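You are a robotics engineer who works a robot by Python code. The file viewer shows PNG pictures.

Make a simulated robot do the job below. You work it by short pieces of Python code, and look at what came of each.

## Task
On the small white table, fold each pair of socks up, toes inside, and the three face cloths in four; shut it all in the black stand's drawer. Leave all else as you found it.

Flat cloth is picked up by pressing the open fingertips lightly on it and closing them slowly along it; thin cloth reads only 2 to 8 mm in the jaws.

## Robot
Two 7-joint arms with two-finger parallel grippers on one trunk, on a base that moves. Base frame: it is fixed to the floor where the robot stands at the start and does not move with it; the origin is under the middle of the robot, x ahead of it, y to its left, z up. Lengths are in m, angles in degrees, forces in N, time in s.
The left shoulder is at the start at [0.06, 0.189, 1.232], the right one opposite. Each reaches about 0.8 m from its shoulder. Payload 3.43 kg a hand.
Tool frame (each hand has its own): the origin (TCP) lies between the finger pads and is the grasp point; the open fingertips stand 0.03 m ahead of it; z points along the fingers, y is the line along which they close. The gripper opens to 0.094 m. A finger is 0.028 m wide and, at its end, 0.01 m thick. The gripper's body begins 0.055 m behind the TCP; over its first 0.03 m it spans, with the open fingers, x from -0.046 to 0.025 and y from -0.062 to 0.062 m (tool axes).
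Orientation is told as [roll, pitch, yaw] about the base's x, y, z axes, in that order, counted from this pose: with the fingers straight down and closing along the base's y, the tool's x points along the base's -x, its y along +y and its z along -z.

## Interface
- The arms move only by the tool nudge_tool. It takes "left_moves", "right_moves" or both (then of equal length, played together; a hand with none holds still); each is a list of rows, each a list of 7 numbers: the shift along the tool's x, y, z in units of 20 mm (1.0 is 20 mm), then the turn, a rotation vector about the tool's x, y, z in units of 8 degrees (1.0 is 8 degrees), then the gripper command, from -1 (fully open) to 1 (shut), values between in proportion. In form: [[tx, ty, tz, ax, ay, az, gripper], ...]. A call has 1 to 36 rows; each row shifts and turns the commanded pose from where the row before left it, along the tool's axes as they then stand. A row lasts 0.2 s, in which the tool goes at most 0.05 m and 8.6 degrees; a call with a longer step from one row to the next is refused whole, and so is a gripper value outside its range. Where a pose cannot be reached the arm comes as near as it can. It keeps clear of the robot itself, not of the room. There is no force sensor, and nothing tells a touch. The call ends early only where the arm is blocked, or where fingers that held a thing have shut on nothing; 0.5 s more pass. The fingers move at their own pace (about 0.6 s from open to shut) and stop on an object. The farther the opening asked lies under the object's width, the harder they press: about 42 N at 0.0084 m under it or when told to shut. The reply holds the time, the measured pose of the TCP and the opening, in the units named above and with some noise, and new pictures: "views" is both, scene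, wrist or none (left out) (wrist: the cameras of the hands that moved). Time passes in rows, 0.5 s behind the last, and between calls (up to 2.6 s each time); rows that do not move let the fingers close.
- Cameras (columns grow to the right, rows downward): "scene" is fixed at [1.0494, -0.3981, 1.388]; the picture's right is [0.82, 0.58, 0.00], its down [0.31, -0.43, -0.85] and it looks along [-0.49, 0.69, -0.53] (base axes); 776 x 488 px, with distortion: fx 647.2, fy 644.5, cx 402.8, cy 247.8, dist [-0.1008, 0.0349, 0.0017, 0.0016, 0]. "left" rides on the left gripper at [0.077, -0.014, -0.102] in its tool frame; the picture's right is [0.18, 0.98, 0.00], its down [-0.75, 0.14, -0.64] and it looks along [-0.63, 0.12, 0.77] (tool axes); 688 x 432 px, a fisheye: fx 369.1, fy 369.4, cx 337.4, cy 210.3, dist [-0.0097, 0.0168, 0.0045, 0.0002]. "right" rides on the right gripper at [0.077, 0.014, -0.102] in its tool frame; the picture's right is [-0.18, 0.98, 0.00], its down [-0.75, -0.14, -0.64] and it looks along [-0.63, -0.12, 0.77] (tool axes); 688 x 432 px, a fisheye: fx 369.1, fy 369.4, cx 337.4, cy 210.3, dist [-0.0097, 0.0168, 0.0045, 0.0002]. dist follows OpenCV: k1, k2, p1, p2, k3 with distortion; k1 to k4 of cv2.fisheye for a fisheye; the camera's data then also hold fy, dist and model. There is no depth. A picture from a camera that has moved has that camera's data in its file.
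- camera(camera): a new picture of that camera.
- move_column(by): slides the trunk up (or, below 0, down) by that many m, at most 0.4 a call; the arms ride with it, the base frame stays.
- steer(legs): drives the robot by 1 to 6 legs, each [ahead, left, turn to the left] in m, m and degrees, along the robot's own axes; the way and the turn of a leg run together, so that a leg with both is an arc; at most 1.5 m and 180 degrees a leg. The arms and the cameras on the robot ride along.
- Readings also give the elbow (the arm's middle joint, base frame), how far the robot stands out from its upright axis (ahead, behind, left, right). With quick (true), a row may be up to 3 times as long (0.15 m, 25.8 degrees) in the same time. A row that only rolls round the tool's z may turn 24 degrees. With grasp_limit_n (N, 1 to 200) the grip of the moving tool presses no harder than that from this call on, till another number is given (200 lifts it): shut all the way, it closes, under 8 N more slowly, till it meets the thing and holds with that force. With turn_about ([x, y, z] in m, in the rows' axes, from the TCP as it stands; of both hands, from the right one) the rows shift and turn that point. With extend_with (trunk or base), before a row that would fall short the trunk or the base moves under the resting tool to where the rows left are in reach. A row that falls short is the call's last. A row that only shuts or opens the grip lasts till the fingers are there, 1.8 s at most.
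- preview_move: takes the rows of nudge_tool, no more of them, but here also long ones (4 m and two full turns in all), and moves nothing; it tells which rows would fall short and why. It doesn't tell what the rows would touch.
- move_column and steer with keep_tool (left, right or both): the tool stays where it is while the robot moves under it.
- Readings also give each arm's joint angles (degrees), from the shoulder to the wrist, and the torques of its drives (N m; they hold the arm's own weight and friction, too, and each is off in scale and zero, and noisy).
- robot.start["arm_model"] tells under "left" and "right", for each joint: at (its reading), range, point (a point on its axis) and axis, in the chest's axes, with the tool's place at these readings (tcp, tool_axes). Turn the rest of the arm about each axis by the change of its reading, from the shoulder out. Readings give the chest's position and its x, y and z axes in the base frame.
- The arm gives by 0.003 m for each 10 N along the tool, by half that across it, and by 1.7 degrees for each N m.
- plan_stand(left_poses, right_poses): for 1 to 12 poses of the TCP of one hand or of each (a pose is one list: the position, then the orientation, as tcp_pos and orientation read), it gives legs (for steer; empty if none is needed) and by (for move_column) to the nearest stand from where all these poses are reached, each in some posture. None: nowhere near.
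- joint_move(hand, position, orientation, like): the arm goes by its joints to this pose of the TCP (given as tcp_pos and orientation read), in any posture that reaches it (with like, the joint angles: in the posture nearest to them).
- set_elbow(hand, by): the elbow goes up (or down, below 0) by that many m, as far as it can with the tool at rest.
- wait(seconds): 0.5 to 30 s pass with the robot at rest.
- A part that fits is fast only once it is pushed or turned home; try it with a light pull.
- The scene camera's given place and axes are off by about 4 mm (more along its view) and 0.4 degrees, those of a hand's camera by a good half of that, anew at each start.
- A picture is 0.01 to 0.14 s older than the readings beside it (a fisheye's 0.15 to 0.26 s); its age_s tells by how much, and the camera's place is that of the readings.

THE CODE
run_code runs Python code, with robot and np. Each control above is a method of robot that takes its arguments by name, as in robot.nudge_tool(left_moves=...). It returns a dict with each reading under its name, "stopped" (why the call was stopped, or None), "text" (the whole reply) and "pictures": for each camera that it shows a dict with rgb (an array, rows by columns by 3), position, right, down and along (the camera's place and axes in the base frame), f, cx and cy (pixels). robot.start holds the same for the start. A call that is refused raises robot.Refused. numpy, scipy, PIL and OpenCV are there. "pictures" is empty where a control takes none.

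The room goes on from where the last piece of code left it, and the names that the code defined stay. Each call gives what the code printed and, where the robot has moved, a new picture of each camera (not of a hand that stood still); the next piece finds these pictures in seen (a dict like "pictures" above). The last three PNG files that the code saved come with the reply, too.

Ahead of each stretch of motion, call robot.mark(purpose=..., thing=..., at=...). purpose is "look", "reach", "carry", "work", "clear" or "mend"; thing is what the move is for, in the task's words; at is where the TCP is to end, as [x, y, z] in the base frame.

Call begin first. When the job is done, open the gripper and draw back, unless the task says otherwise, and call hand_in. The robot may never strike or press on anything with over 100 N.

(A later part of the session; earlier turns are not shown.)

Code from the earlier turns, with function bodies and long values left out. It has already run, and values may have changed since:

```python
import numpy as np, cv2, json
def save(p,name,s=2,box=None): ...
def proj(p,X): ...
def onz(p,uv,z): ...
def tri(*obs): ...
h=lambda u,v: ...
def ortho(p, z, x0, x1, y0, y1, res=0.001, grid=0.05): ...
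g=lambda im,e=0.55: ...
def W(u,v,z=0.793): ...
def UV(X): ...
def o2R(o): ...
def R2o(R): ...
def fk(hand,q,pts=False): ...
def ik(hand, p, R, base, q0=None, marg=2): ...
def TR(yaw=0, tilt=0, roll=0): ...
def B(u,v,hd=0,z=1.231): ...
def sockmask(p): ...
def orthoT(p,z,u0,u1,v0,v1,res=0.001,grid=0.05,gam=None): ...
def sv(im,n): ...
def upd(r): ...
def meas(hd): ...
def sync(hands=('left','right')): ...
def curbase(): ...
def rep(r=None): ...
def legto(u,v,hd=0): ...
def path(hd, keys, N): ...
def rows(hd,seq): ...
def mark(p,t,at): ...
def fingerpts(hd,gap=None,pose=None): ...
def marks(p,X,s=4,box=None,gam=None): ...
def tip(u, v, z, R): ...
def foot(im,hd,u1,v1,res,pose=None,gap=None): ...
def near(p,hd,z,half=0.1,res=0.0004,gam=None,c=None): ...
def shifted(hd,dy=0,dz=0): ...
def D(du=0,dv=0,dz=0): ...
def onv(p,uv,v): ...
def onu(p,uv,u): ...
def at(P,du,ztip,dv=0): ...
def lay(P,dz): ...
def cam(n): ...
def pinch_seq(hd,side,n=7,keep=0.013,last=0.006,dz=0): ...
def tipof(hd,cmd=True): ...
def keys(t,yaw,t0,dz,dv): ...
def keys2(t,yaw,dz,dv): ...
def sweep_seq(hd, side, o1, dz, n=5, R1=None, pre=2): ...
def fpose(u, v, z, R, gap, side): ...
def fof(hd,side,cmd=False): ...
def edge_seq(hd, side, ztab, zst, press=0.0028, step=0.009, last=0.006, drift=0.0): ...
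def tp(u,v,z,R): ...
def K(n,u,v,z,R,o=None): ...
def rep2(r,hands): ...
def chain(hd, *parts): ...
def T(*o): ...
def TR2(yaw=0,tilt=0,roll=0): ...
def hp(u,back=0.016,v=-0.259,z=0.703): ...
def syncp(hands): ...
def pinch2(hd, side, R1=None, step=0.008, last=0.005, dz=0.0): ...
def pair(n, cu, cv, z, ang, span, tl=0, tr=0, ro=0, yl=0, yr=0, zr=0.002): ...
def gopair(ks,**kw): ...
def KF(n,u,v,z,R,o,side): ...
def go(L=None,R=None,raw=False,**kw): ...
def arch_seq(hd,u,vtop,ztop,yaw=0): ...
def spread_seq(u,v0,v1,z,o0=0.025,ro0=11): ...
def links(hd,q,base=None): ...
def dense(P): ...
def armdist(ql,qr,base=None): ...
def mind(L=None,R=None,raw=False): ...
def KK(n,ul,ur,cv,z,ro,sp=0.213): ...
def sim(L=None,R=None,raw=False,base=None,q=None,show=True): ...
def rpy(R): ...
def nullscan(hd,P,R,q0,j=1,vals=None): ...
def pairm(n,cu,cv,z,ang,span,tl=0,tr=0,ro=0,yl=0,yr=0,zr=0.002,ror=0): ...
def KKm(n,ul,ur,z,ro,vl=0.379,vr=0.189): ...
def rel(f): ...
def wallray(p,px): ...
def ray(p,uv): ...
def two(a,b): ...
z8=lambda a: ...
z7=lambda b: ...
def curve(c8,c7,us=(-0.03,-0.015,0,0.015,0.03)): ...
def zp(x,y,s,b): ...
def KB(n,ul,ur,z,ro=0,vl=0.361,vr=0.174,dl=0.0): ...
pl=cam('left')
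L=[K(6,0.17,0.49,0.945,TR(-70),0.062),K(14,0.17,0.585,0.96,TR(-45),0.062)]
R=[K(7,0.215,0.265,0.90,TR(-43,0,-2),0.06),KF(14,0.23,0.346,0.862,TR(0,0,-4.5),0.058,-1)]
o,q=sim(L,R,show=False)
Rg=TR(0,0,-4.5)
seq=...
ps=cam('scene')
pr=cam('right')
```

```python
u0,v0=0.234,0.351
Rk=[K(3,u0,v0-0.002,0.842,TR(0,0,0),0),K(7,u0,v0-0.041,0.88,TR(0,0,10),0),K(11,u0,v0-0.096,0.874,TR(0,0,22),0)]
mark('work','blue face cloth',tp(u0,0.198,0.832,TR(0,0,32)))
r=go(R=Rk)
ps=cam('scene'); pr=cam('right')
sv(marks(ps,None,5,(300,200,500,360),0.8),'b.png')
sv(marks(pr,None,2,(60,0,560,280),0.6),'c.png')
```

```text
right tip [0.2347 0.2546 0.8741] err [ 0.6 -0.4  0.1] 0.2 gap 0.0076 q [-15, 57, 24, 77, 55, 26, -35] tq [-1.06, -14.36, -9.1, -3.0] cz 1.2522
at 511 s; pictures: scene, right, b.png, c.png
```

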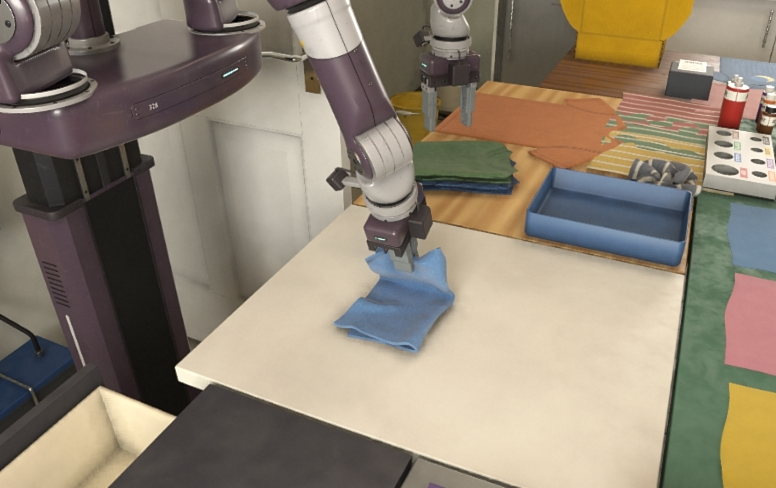

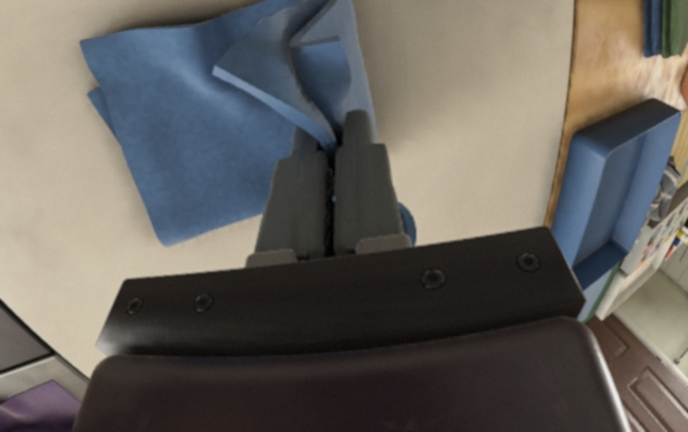

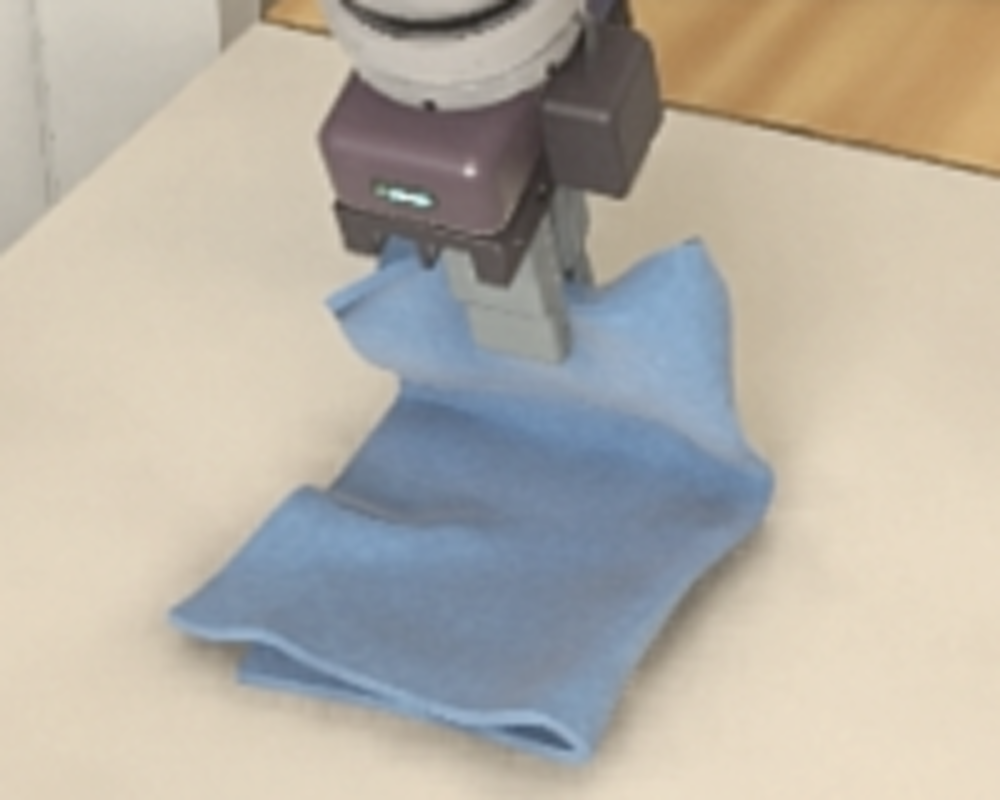

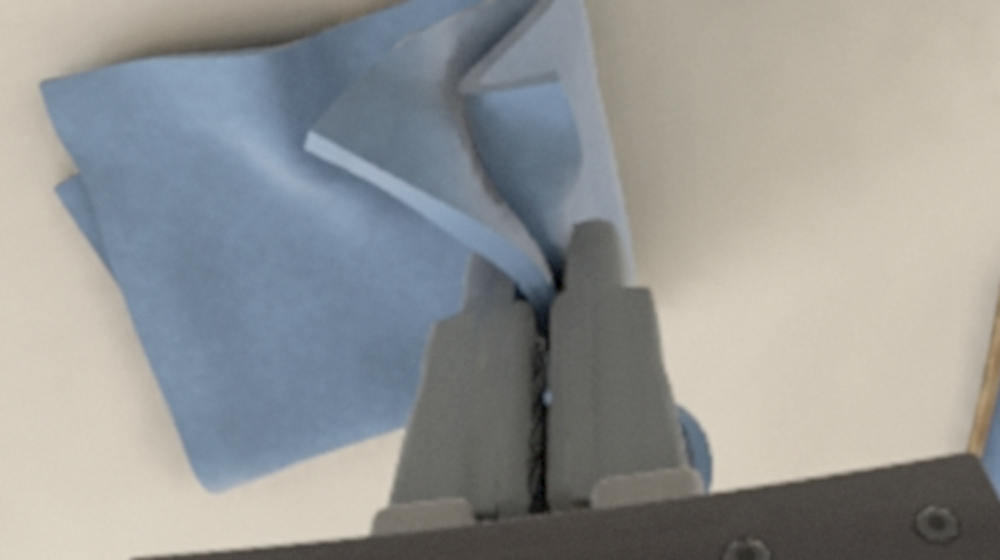

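```python
r=go(R=[K(3,u0,0.213,0.853,TR(0,0,29),0),K(6,u0,0.197,0.831,TR(0,0,34),0)])
ps=cam('scene'); pr=cam('right')
sv(marks(ps,None,5,(300,230,500,390),0.8),'b.png')
sv(marks(pr,None,2,(100,0,600,280),0.6),'c.png')
sv(near(pr,'right',0.812,0.12,0.0003,0.7),'a.png')
```

```text
right tip [0.2343 0.1965 0.8308] err [ 0.2 -0.6 -0.3] 0.4 gap 0.0073 q [-2, 64, 31, 67, 67, 38, -60] tq [-0.51, -14.08, -8.09, -2.8] cz 1.2522
at 513 s; pictures: scene, right, b.png, c.png, a.png
```

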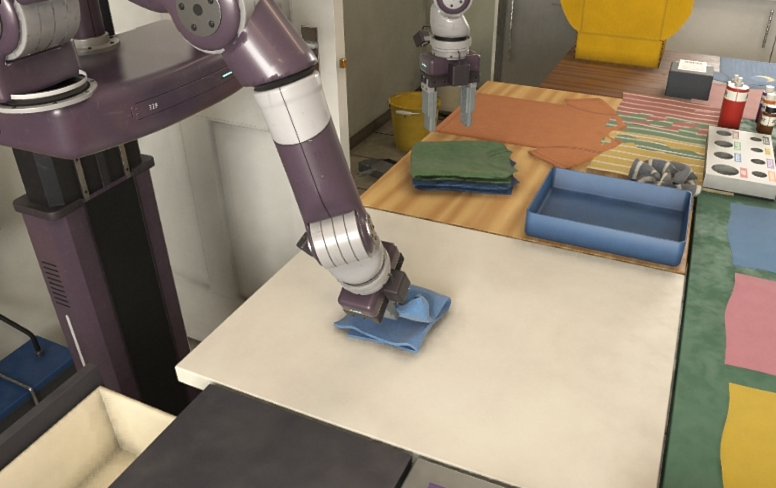

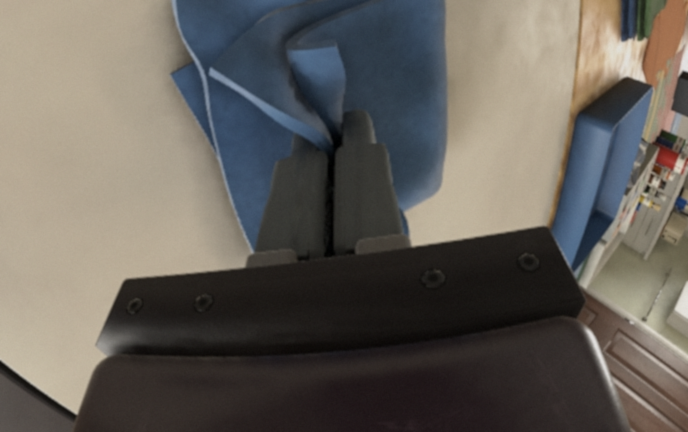

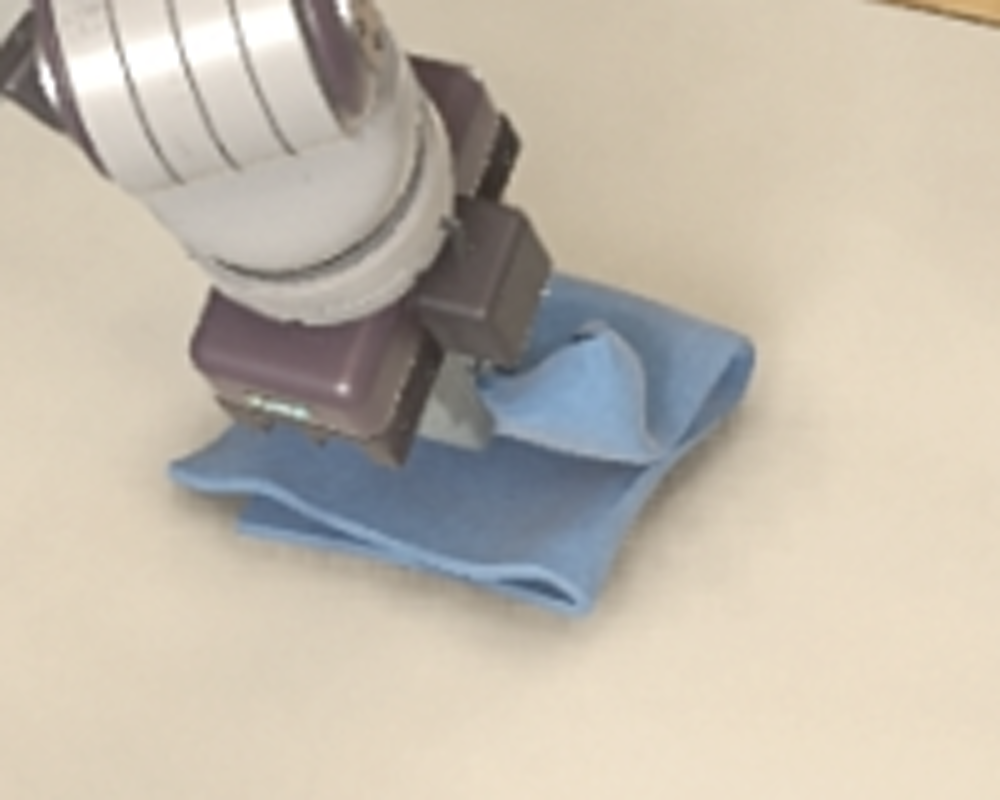

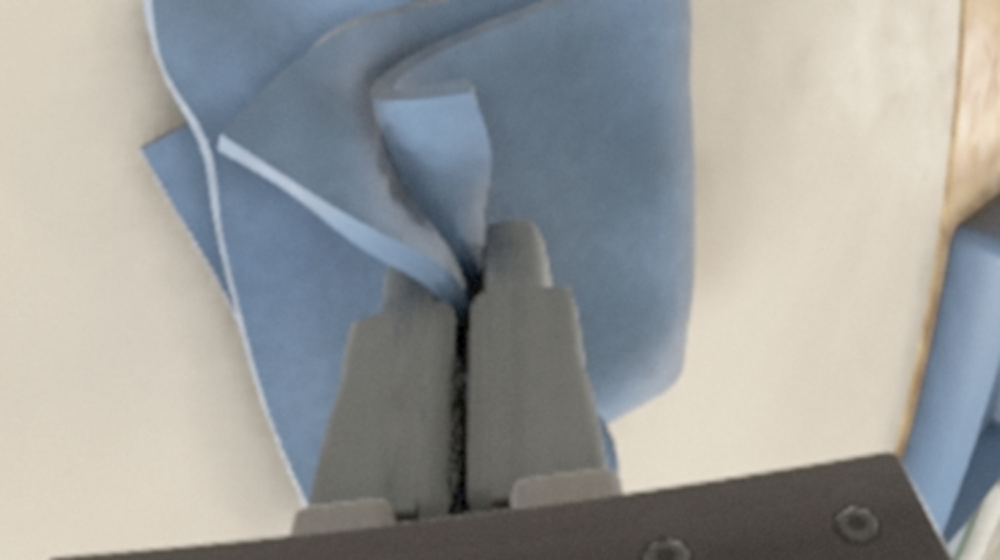

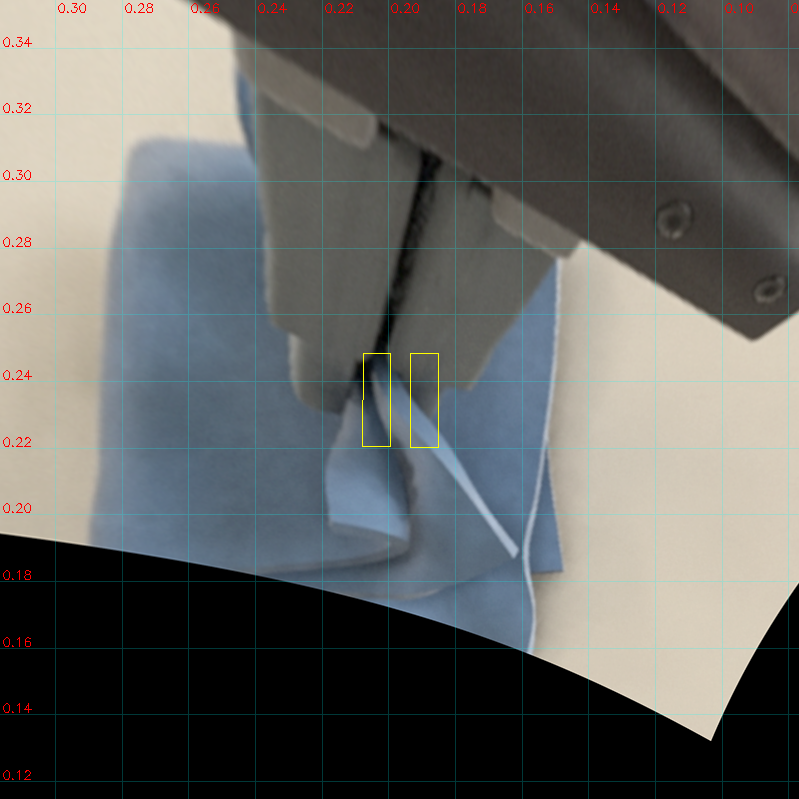

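```python
f=fof('right',1,True); print(f)
Rk=[KF(2,u0,0.199,0.836,TR(0,0,30),0.024,1),KF(4,u0,0.196,0.842,TR(0,0,22),0.05,1),KF(6,u0,0.184,0.848,TR(0,0,14),0.064,1),KF(8,u0,0.186,0.868,TR(0,0,8),0.064,1),KF(12,u0,0.25,0.89,TR(0,0,0),0.064,1)]
sim(R=Rk)
mark('clear','blue face cloth',Rk[-1][1])
r=go(R=Rk)
ps=cam('scene'); pr=cam('right')
sv(marks(ps,None,5,(300,230,500,390),0.8),'b.png')
sv(near(pr,'right',0.815,0.13,0.0003,0.7),'a.png')
```

```text
[0.234 0.197 0.831]
1 (0.377, array([-0.18 ,  0.432,  1.253]), array([-0.172,  0.054,  1.258])) [ 24  30  34  92   0  24 -69] [ -2  64  30  67  65  36 -58]
3 (0.377, array([-0.18 ,  0.432,  1.253]), array([-0.162,  0.055,  1.263])) [ 24  30  34  92   0  24 -69] [ -3  63  29  70  60  31 -52]
5 (0.377, array([-0.18 ,  0.432,  1.253]), array([-0.152,  0.056,  1.269])) [ 24  30  34  92   0  24 -69] [ -5  61  25  76  48  24 -40]
7 (0.375, array([-0.18 ,  0.432,  1.253]), array([-0.143,  0.059,  1.275])) [ 24  30  34  92   0  24 -69] [ -8  60  20  82  32  20 -23]
9 (0.372, array([-0.18 ,  0.432,  1.253]), array([-0.125,  0.065,  1.289])) [ 24  30  34  92   0  24 -69] [-12  58  16  85  16  20  -4]
11 (0.363, array([-0.143,  0.447,  1.322]), array([-0.032,  0.102,  1.34 ])) [ 24  30  34  92   0  24 -69] [-18  58  14  84   4  23  14]
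12 (0.352, array([-0.138,  0.45 ,  1.331]), array([-0.013,  0.121,  1.34 ])) [ 24  30  34  92   0  24 -69] [-22  59  13  82   0  26  22]
right tip [0.2334 0.2182 0.8899] err [-0.5  0.3 -0.1] 0.1 gap 0.0645 q [-22, 59, 12, 84, 0, 26, 22] tq [-0.53, -14.06, -8.82, -3.15] cz 1.2522
at 516 s; pictures: scene, right, b.png, a.png
```

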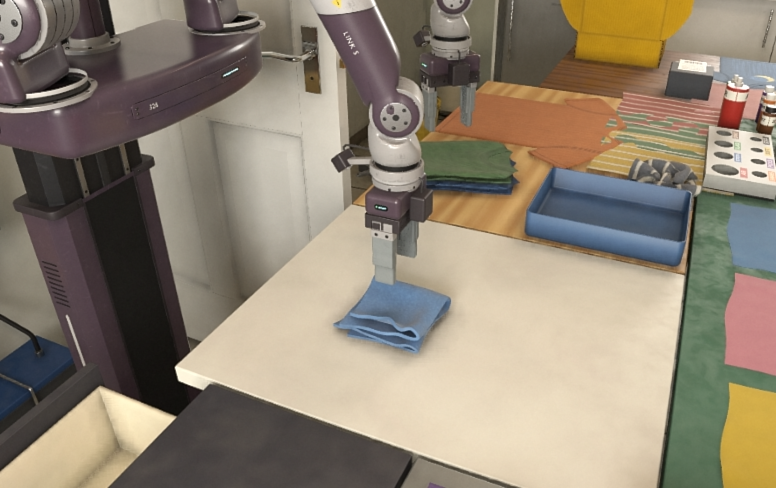

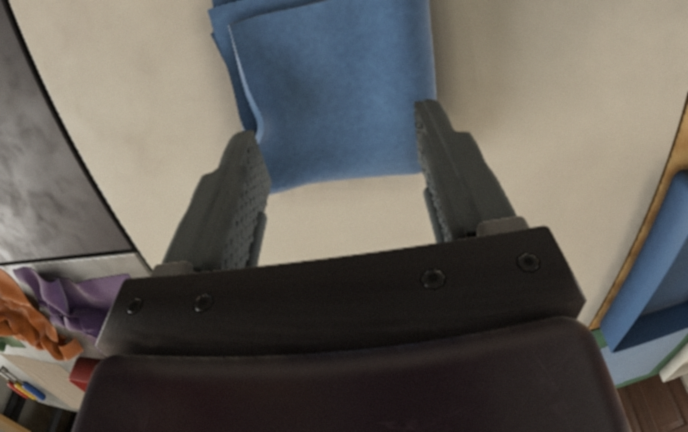

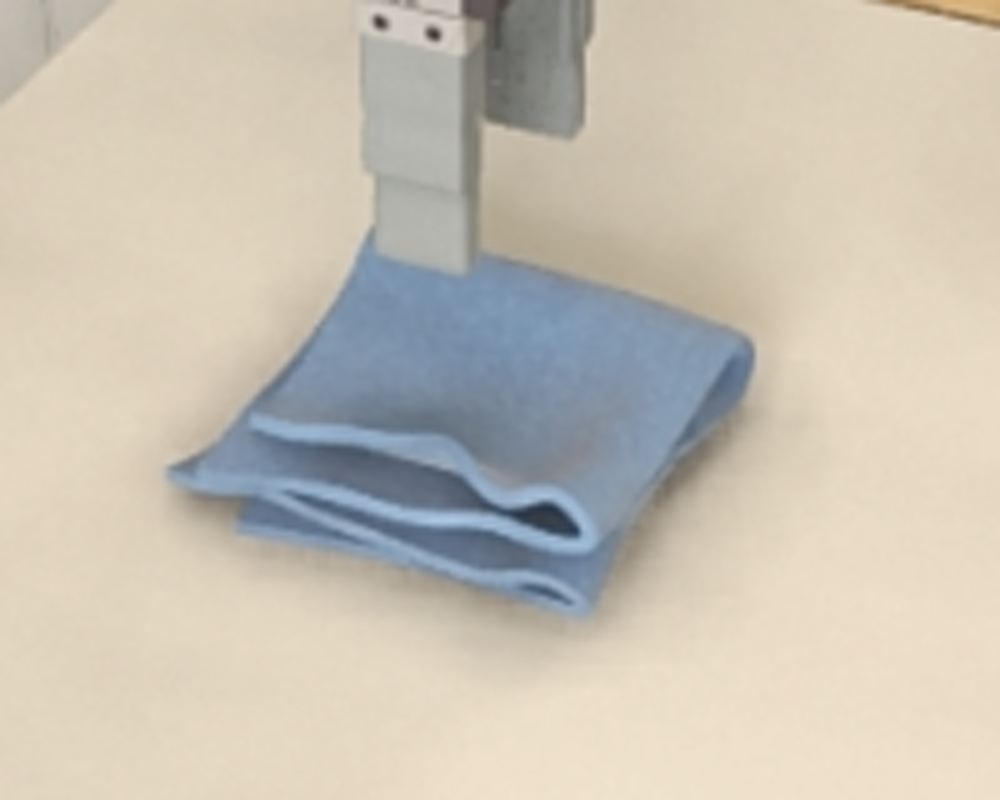

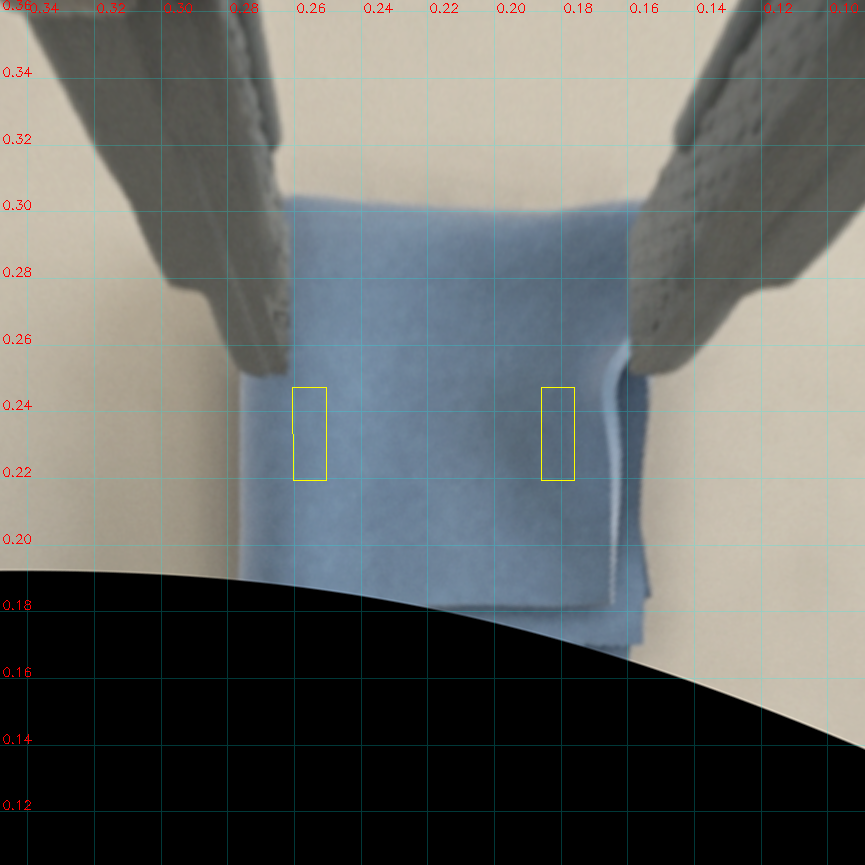

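```python
def spine_seq(u,vpin,zpin=0.8134,ztab=0.8025,press=0.0026,os=(0.055,0.048,0.041,0.034,0.027,0.021,0.016,0.016,0.016,0.016),cap=24):
    seq=[]
    for i in range(1,len(os)):
        o=os[i]; ro=min(cap,np.degrees(np.arcsin((zpin-ztab)/(o+0.007)))); R=TR(0,0,-ro); og=os[i-1]
        seq.append((fpose(u,vpin,zpin-press,R,o,-1),R,og if og>0.025 else 0.0))
    return seq
Rs_=TR(0,0,-10)
seq=chain('right',[KF(4,0.233,0.24,0.85,TR(0,0,-8),0.056,-1),KF(7,0.233,0.241,0.822,Rs_,0.055,-1),KF(9,0.233,0.241,0.8108,Rs_,0.055,-1)],lambda:spine_seq(0.233,0.241))
sim(R=seq,raw=True); _=go(R=seq,raw=True,dry=True)
```

```text
1 (0.34, array([-0.133,  0.452,  1.341]), array([0.009, 0.143, 1.33 ])) [ 24  30  34  92   0  24 -69] [-25  63  11  79  -5  29  29]
3 (0.298, array([0.169, 0.582, 1.089]), array([0.233, 0.291, 1.09 ])) [ 24  30  34  92   0  24 -69] [-30  70   9  72 -10  34  39]
5 (0.285, array([0.169, 0.582, 1.07 ]), array([0.233, 0.304, 1.068])) [ 24  30  34  92   0  24 -69] [-31  75   8  67 -13  36  42]
7 (0.281, array([0.169, 0.582, 1.05 ]), array([0.232, 0.309, 1.048])) [ 24  30  34  92   0  24 -69] [-32  79   7  63 -14  37  43]
9 (0.28, array([0.169, 0.582, 1.041]), array([0.233, 0.309, 1.037])) [ 24  30  34  92   0  24 -69] [-32  81   7  61 -14  37  43]
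11 (0.275, array([0.169, 0.582, 1.031]), array([0.233, 0.314, 1.035])) [ 24  30  34  92   0  24 -69] [-32  82   6  60 -17  40  46]
13 (0.261, array([0.169, 0.582, 1.031]), array([0.233, 0.329, 1.029])) [ 24  30  34  92   0  24 -69] [-34  85   5  56 -22  47  50]
15 (0.246, array([0.169, 0.582, 1.021]), array([0.233, 0.344, 1.022])) [ 24  30  34  92   0  24 -69] [-35  89   3  52 -24  54  52]
17 (0.246, array([0.169, 0.582, 1.021]), array([0.233, 0.344, 1.022])) [ 24  30  34  92   0  24 -69] [-35  89   3  52 -24  54  52]
18 (0.246, array([0.169, 0.582, 1.021]), array([0.233, 0.344, 1.022])) [ 24  30  34  92   0  24 -69] [-35  89   3  52 -24  54  52]
right_moves 18 max step 0.0232 4.2
every row is in reach
at 516 s; pictures: scene
```

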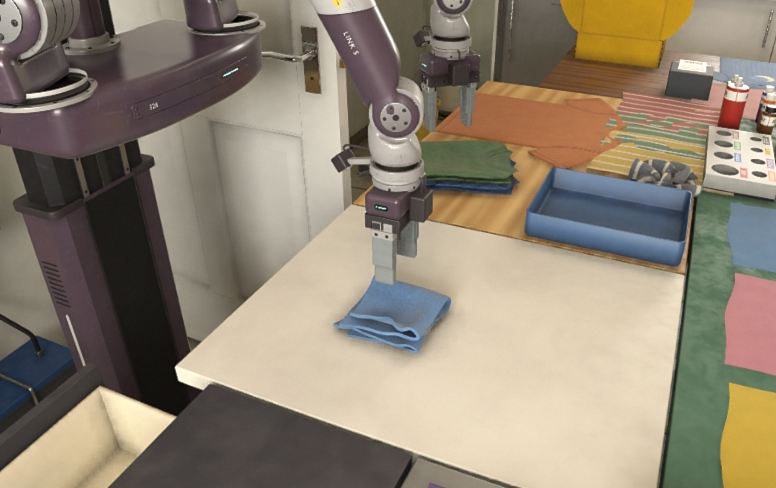

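```python
Rk=[KF(4,0.233,0.239,0.852,TR(0,0,-8),0.056,-1),KF(7,0.233,0.24,0.822,Rs_,0.055,-1),KF(9,0.233,0.24,0.8108,Rs_,0.055,-1)]
mark('reach','blue face cloth',Rk[-1][1])
r=go(R=Rk)
ps=cam('scene'); pr=cam('right')
print(fof('right',1),fof('right',-1))
sv(marks(ps,None,5,(300,230,500,390),0.8),'b.png')
sv(marks(pr,None,2,(100,0,600,280),0.6),'c.png')
```

```text
right tip [0.2327 0.2673 0.8093] err [-0.3  0.2  3.2] 0.2 gap 0.0565 q [-32, 80, 8, 62, -14, 37, 43] tq [-1.28, -11.83, -7.94, -3.68] cz 1.2525
[0.2326     0.2952     0.80437906] [0.2328     0.2395     0.81417906]
at 518 s; pictures: scene, right, b.png, c.png
```

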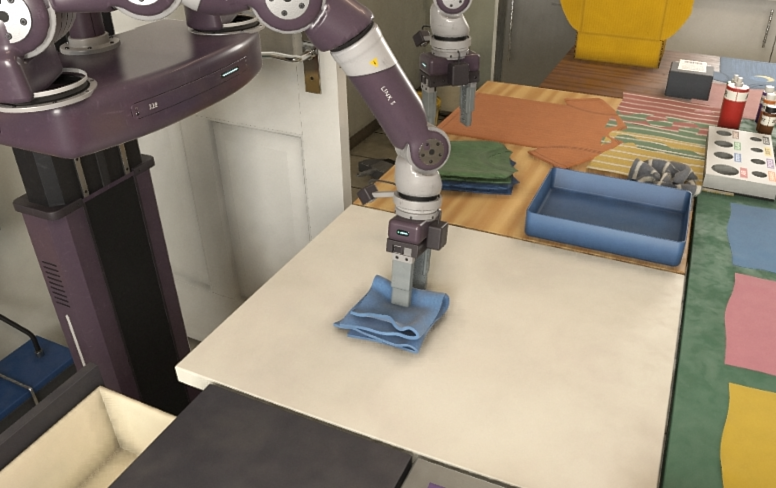

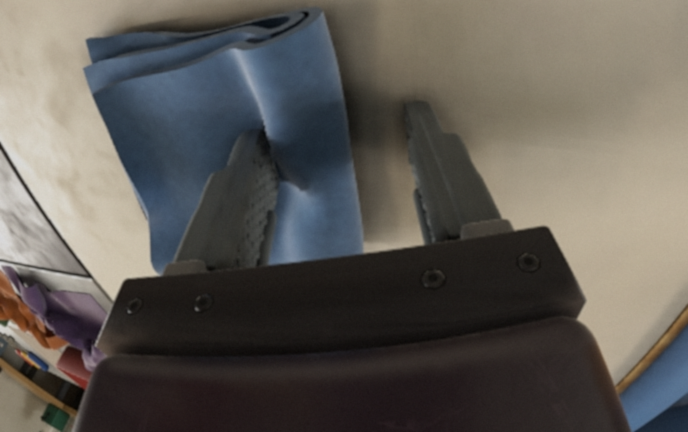

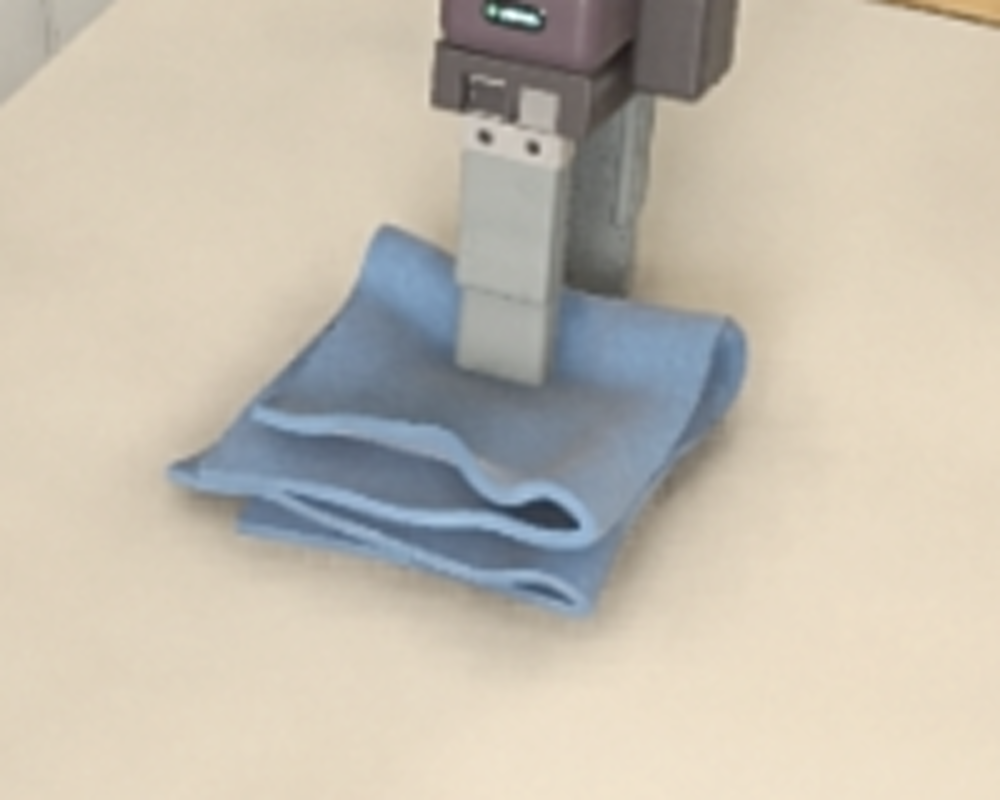

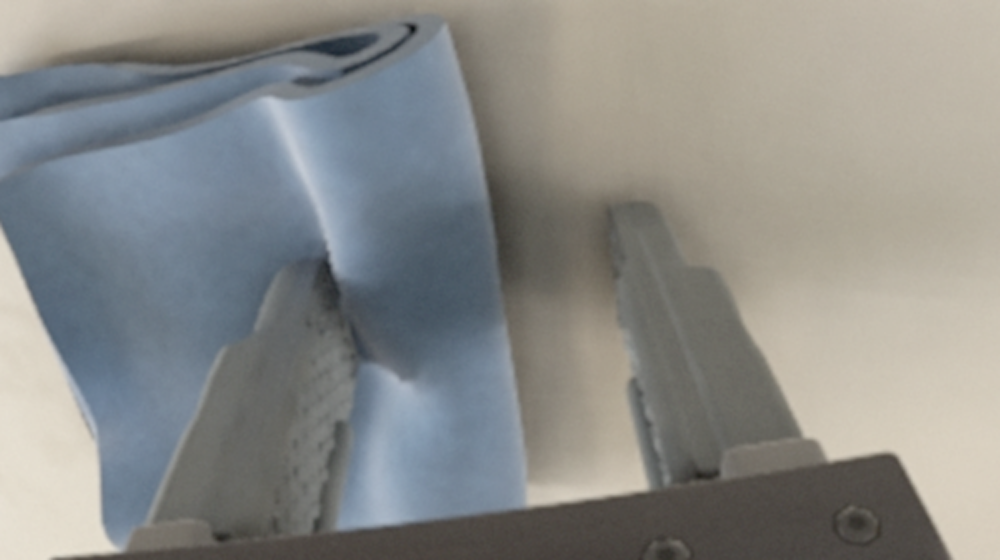

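```python
seq=spine_seq(0.233,0.24,cap=21,press=0.002)
r=go(R=seq,raw=True,grasp_limit_n=24)
ps=cam('scene'); pr=cam('right')
print(fof('right',1),fof('right',-1))
sv(marks(ps,None,5,(300,230,500,390),0.8),'b.png')
sv(marks(pr,None,3,(150,0,500,250),0.6),'c.png')
```

```text
right tip [0.2336 0.2492 0.8108] err [0.5 1.8 2.4] 0.3 gap 0.0162 q [-34, 84, 5, 56, -24, 49, 52] tq [-0.6, -11.72, -7.09, -3.03] cz 1.2523
[0.2336     0.2568     0.80793717] [0.2336     0.2417     0.81373717]
at 520 s; pictures: scene, right, b.png, c.png
```

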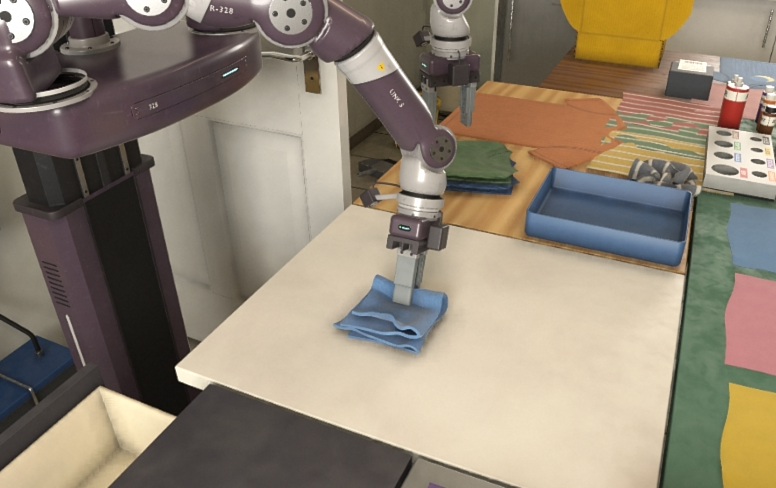

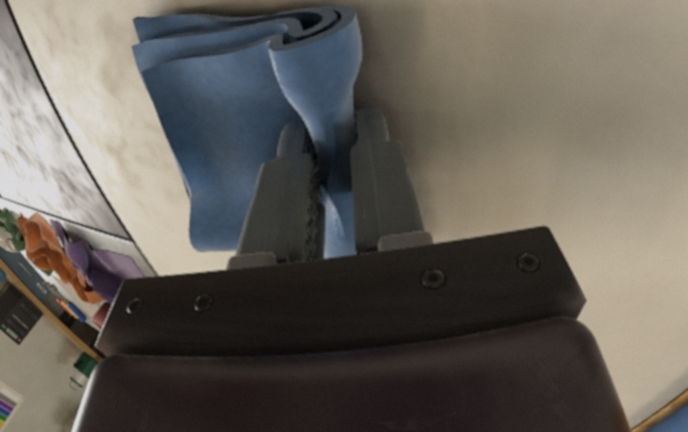

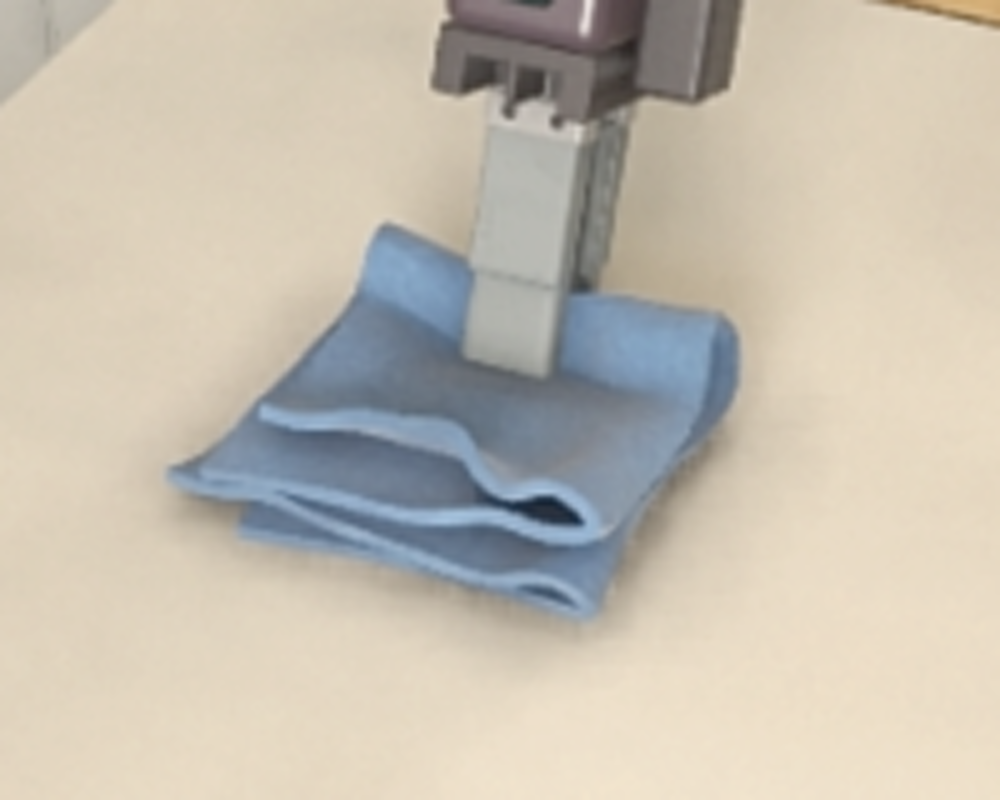

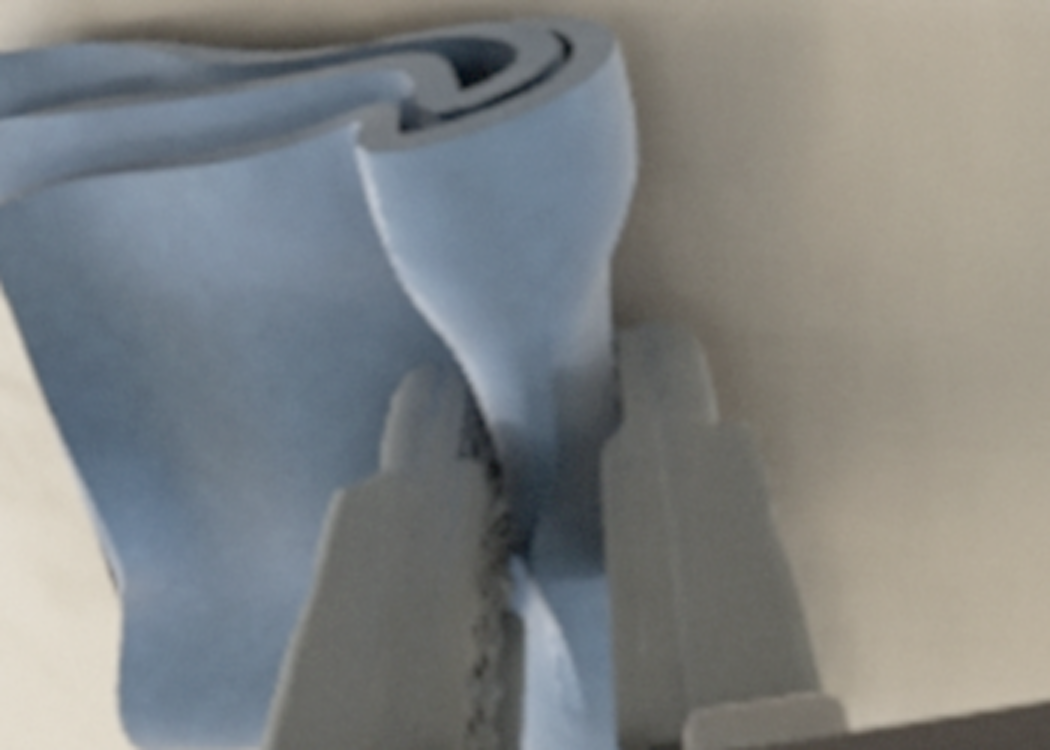

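```python
Rc=TR(0,0,-21)
Rk=[K(4,0.231,0.235,0.86,Rc,0),K(8,0.215,0.195,0.915,Rc,0),K(12,0.16,0.11,0.935,Rc,0)]
sim(R=Rk)
mark('carry','blue face cloth',tp(-0.01,-0.175,0.695,Rc))
r=go(R=Rk)
ps=cam('scene'); pr=cam('right')
sv(marks(ps,None,5,(230,190,430,370),0.8),'b.png')
sv(marks(pr,None,2,(100,0,600,280),0.6),'c.png')
```

```text
1 (0.26, array([0.169, 0.583, 1.04 ]), array([0.233, 0.331, 1.041])) [ 24  30  34  92   0  24 -69] [-34  82   6  58 -23  49  51]
3 (0.267, array([0.169, 0.583, 1.069]), array([0.232, 0.324, 1.066])) [ 24  30  34  92   0  24 -69] [-33  77   7  63 -24  48  51]
5 (0.277, array([0.169, 0.583, 1.098]), array([0.229, 0.313, 1.094])) [ 24  30  34  92   0  24 -69] [-32  70   8  69 -25  47  51]
7 (0.295, array([0.169, 0.583, 1.127]), array([0.221, 0.292, 1.124])) [ 24  30  34  92   0  24 -69] [-31  62  10  77 -26  44  52]
9 (0.322, array([0.169, 0.583, 1.142]), array([0.206, 0.263, 1.142])) [ 24  30  34  92   0  24 -69] [-28  55  13  85 -29  40  53]
11 (0.34, array([-0.066,  0.482,  1.402]), array([0.067, 0.169, 1.396])) [ 24  30  34  92   0  24 -69] [-25  47  18  96 -36  34  57]
12 (0.351, array([-0.107,  0.464,  1.39 ]), array([0.022, 0.138, 1.396])) [ 24  30  34  92   0  24 -69] [-22  43  21 101 -42  30  61]
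right tip [0.1592 0.1098 0.9345] err [-0.7 -0.3 -0.5] 0.2 gap 0.0097 q [-22, 42, 23, 100, -42, 30, 61] tq [-1.17, -11.42, -8.51, -2.71] cz 1.2521
at 523 s; pictures: scene, right, b.png, c.png
```

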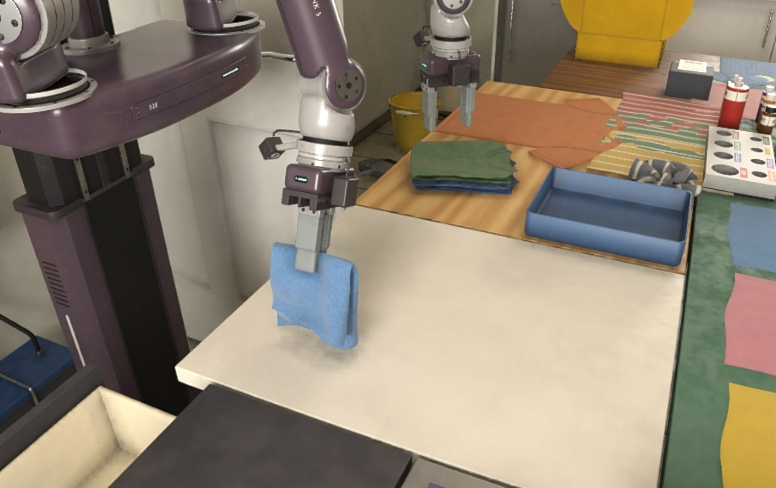

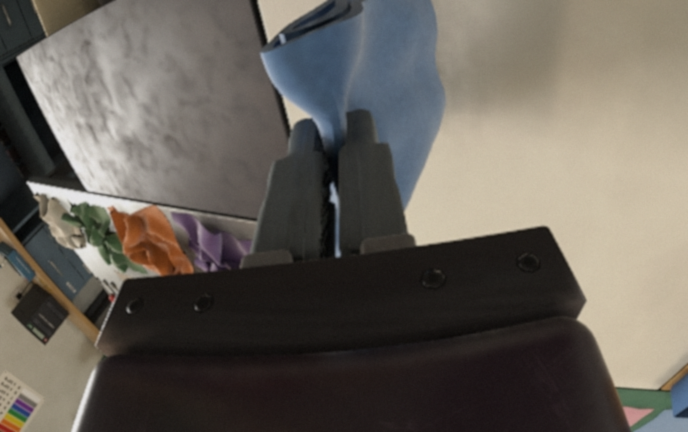

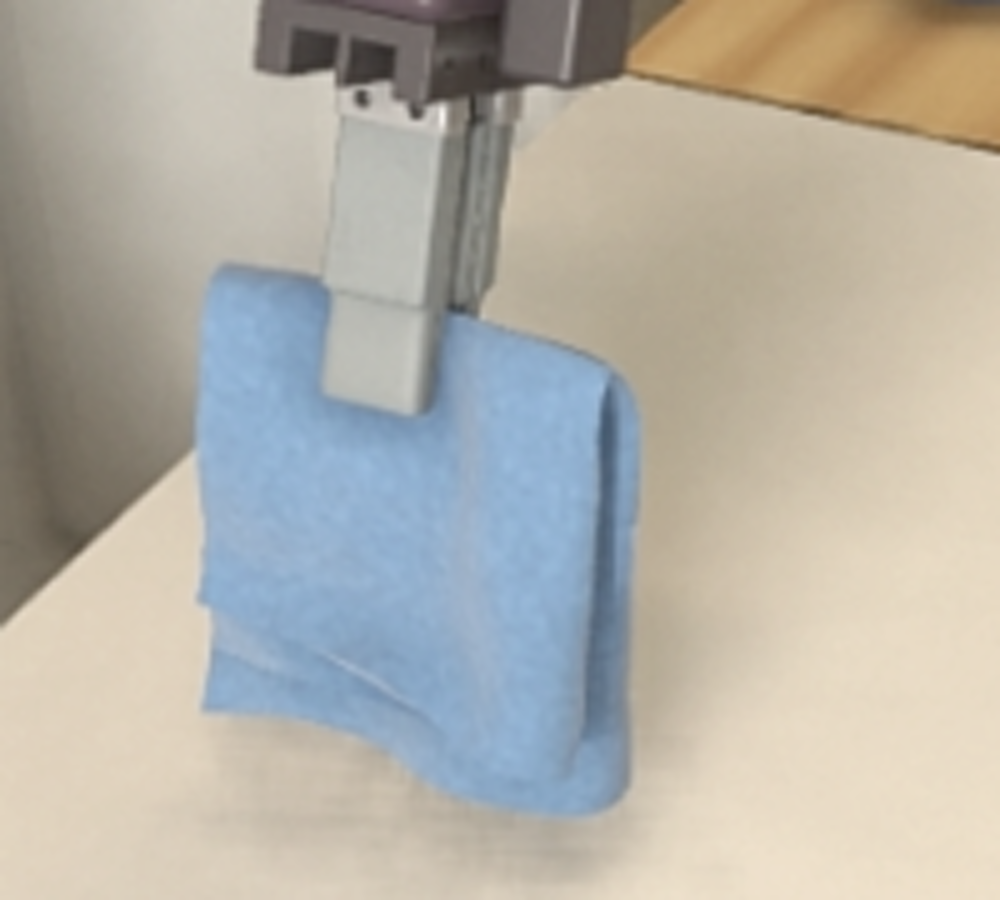

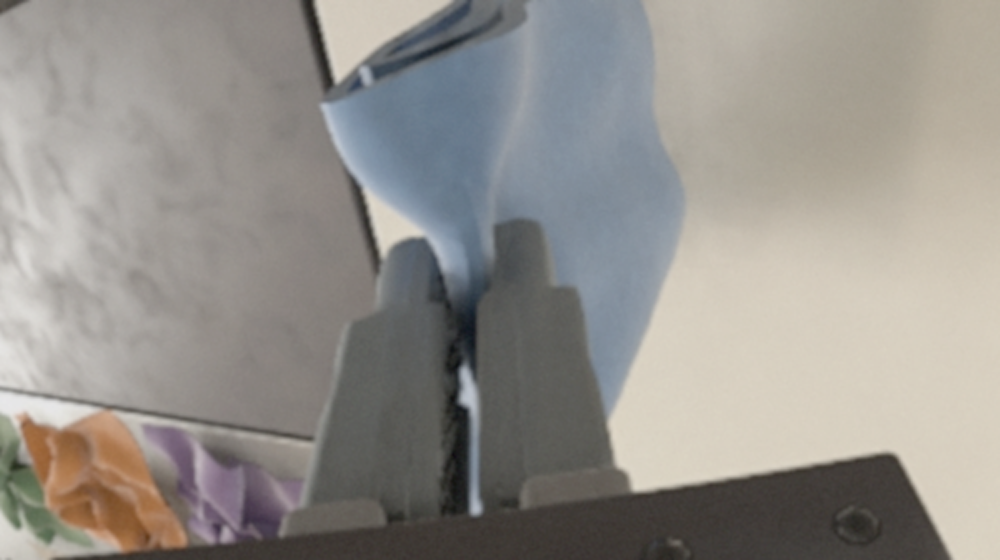

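```python
for xy in ((205,710),(600,815),(630,400),(210,275),(200,600),(570,775)):
    q=zp(*xy,5,(230,190)); print(xy,onv(ps,q,0.10),onv(ps,q,0.115))
Rk=[K(6,0.04,-0.04,0.935,Rc,0),K(12,-0.026,-0.19,0.915,Rc,0),K(16,-0.028,-0.24,0.86,Rc,0),K(20,-0.026,-0.255,0.80,Rc,0),K(24,-0.014,-0.235,0.755,Rc,0),K(30,-0.010,-0.168,0.695,Rc,0)]
sim(R=Rk); _=go(R=Rk,dry=True)
```

```text
(205, 710) [[0.0895 0.1    0.8114]] [[0.0777 0.115  0.7963]]
(600, 815) [[0.2149 0.1    0.8169]] [[0.2063 0.115  0.8019]]
(630, 400) [[0.23   0.1    0.9541]] [[0.2218 0.115  0.9428]]
(210, 275) [[0.1104 0.1    0.9604]] [[0.0991 0.115  0.9492]]
(200, 600) [[0.0932 0.1    0.8514]] [[0.0814 0.115  0.8373]]
(570, 775) [[0.2065 0.1    0.8279]] [[0.1977 0.115  0.8132]]
1 (0.36, array([-0.107,  0.463,  1.39 ]), array([0.014, 0.125, 1.404])) [ 24  30  33  92   0  24 -69] [-20  37  28 104 -49  26  67]
3 (0.376, array([-0.181,  0.432,  1.253]), array([-0.168,  0.057,  1.283])) [ 24  30  33  92   0  24 -69] [-14  26  42 108 -67  22  80]
5 (0.378, array([-0.181,  0.432,  1.253]), array([-0.18 ,  0.054,  1.263])) [ 24  30  33  92   0  24 -69] [ -4  14  58 108 -84  21  88]
7 (0.378, array([-0.181,  0.432,  1.253]), array([-0.183,  0.054,  1.252])) [ 24  30  33  92   0  24 -69] [ 10   5  68 107 -99  21  89]
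9 (0.378, array([-0.181,  0.432,  1.253]), array([-0.183,  0.054,  1.252])) [ 24  30  33  92   0  24 -69] [  27   -1   76  103 -113   20   86]
11 (0.378, array([-0.181,  0.432,  1.253]), array([-0.183,  0.054,  1.252])) [ 24  30  33  92   0  24 -69] [  41    0   79   98 -123   19   82]
13 (0.378, array([-0.181,  0.432,  1.253]), array([-0.183,  0.054,  1.252])) [ 24  30  33  92   0  24 -69] [  48    5   79   90 -128   18   78]
15 (0.378, array([-0.181,  0.432,  1.253]), array([-0.183,  0.054,  1.252])) [ 24  30  33  92   0  24 -69] [  52   14   80   80 -131   17   78]
17 (0.378, array([-0.181,  0.432,  1.253]), array([-0.183,  0.054,  1.252])) [ 24  30  33  92   0  24 -69] [  54   22   82   72 -134   17   79]
19 (0.378, array([-0.181,  0.432,  1.253]), array([-0.183,  0.054,  1.252])) [ 24  30  33  92   0  24 -69] [  55   30   82   63 -136   17   80]
21 (0.378, array([-0.181,  0.432,  1.253]), array([-0.183,  0.054,  1.252])) [ 24  30  33  92   0  24 -69] [  54   37   82   57 -136   18   81]
23 (0.378, array([-0.181,  0.432,  1.253]), array([-0.183,  0.054,  1.252])) [ 24  30  33  92   0  24 -69] [  52   42   82   53 -136   19   84]
25 (0.378, array([-0.181,  0.432,  1.253]), array([-0.183,  0.054,  1.252])) [ 24  30  33  92   0  24 -69] [  49   47   82   49 -136   20   86]
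27 (0.378, array([-0.181,  0.432,  1.253]), array([-0.183,  0.054,  1.252])) [ 24  30  33  92   0  24 -69] [  46   52   83   45 -136   21   90]
29 (0.378, array([-0.181,  0.432,  1.253]), array([-0.183,  0.054,  1.252])) [ 24  30  33  92   0  24 -69] [  41   56   84   42 -136   23   94]
30 (0.378, array([-0.181,  0.432,  1.253]), array([-0.183,  0.054,  1.252])) [ 24  30  33  92   0  24 -69] [  38   59   85   40 -135   23   97]
right_moves 30 max step 0.0346 0.0
every row is in reach
at 525 s; pictures: scene
```

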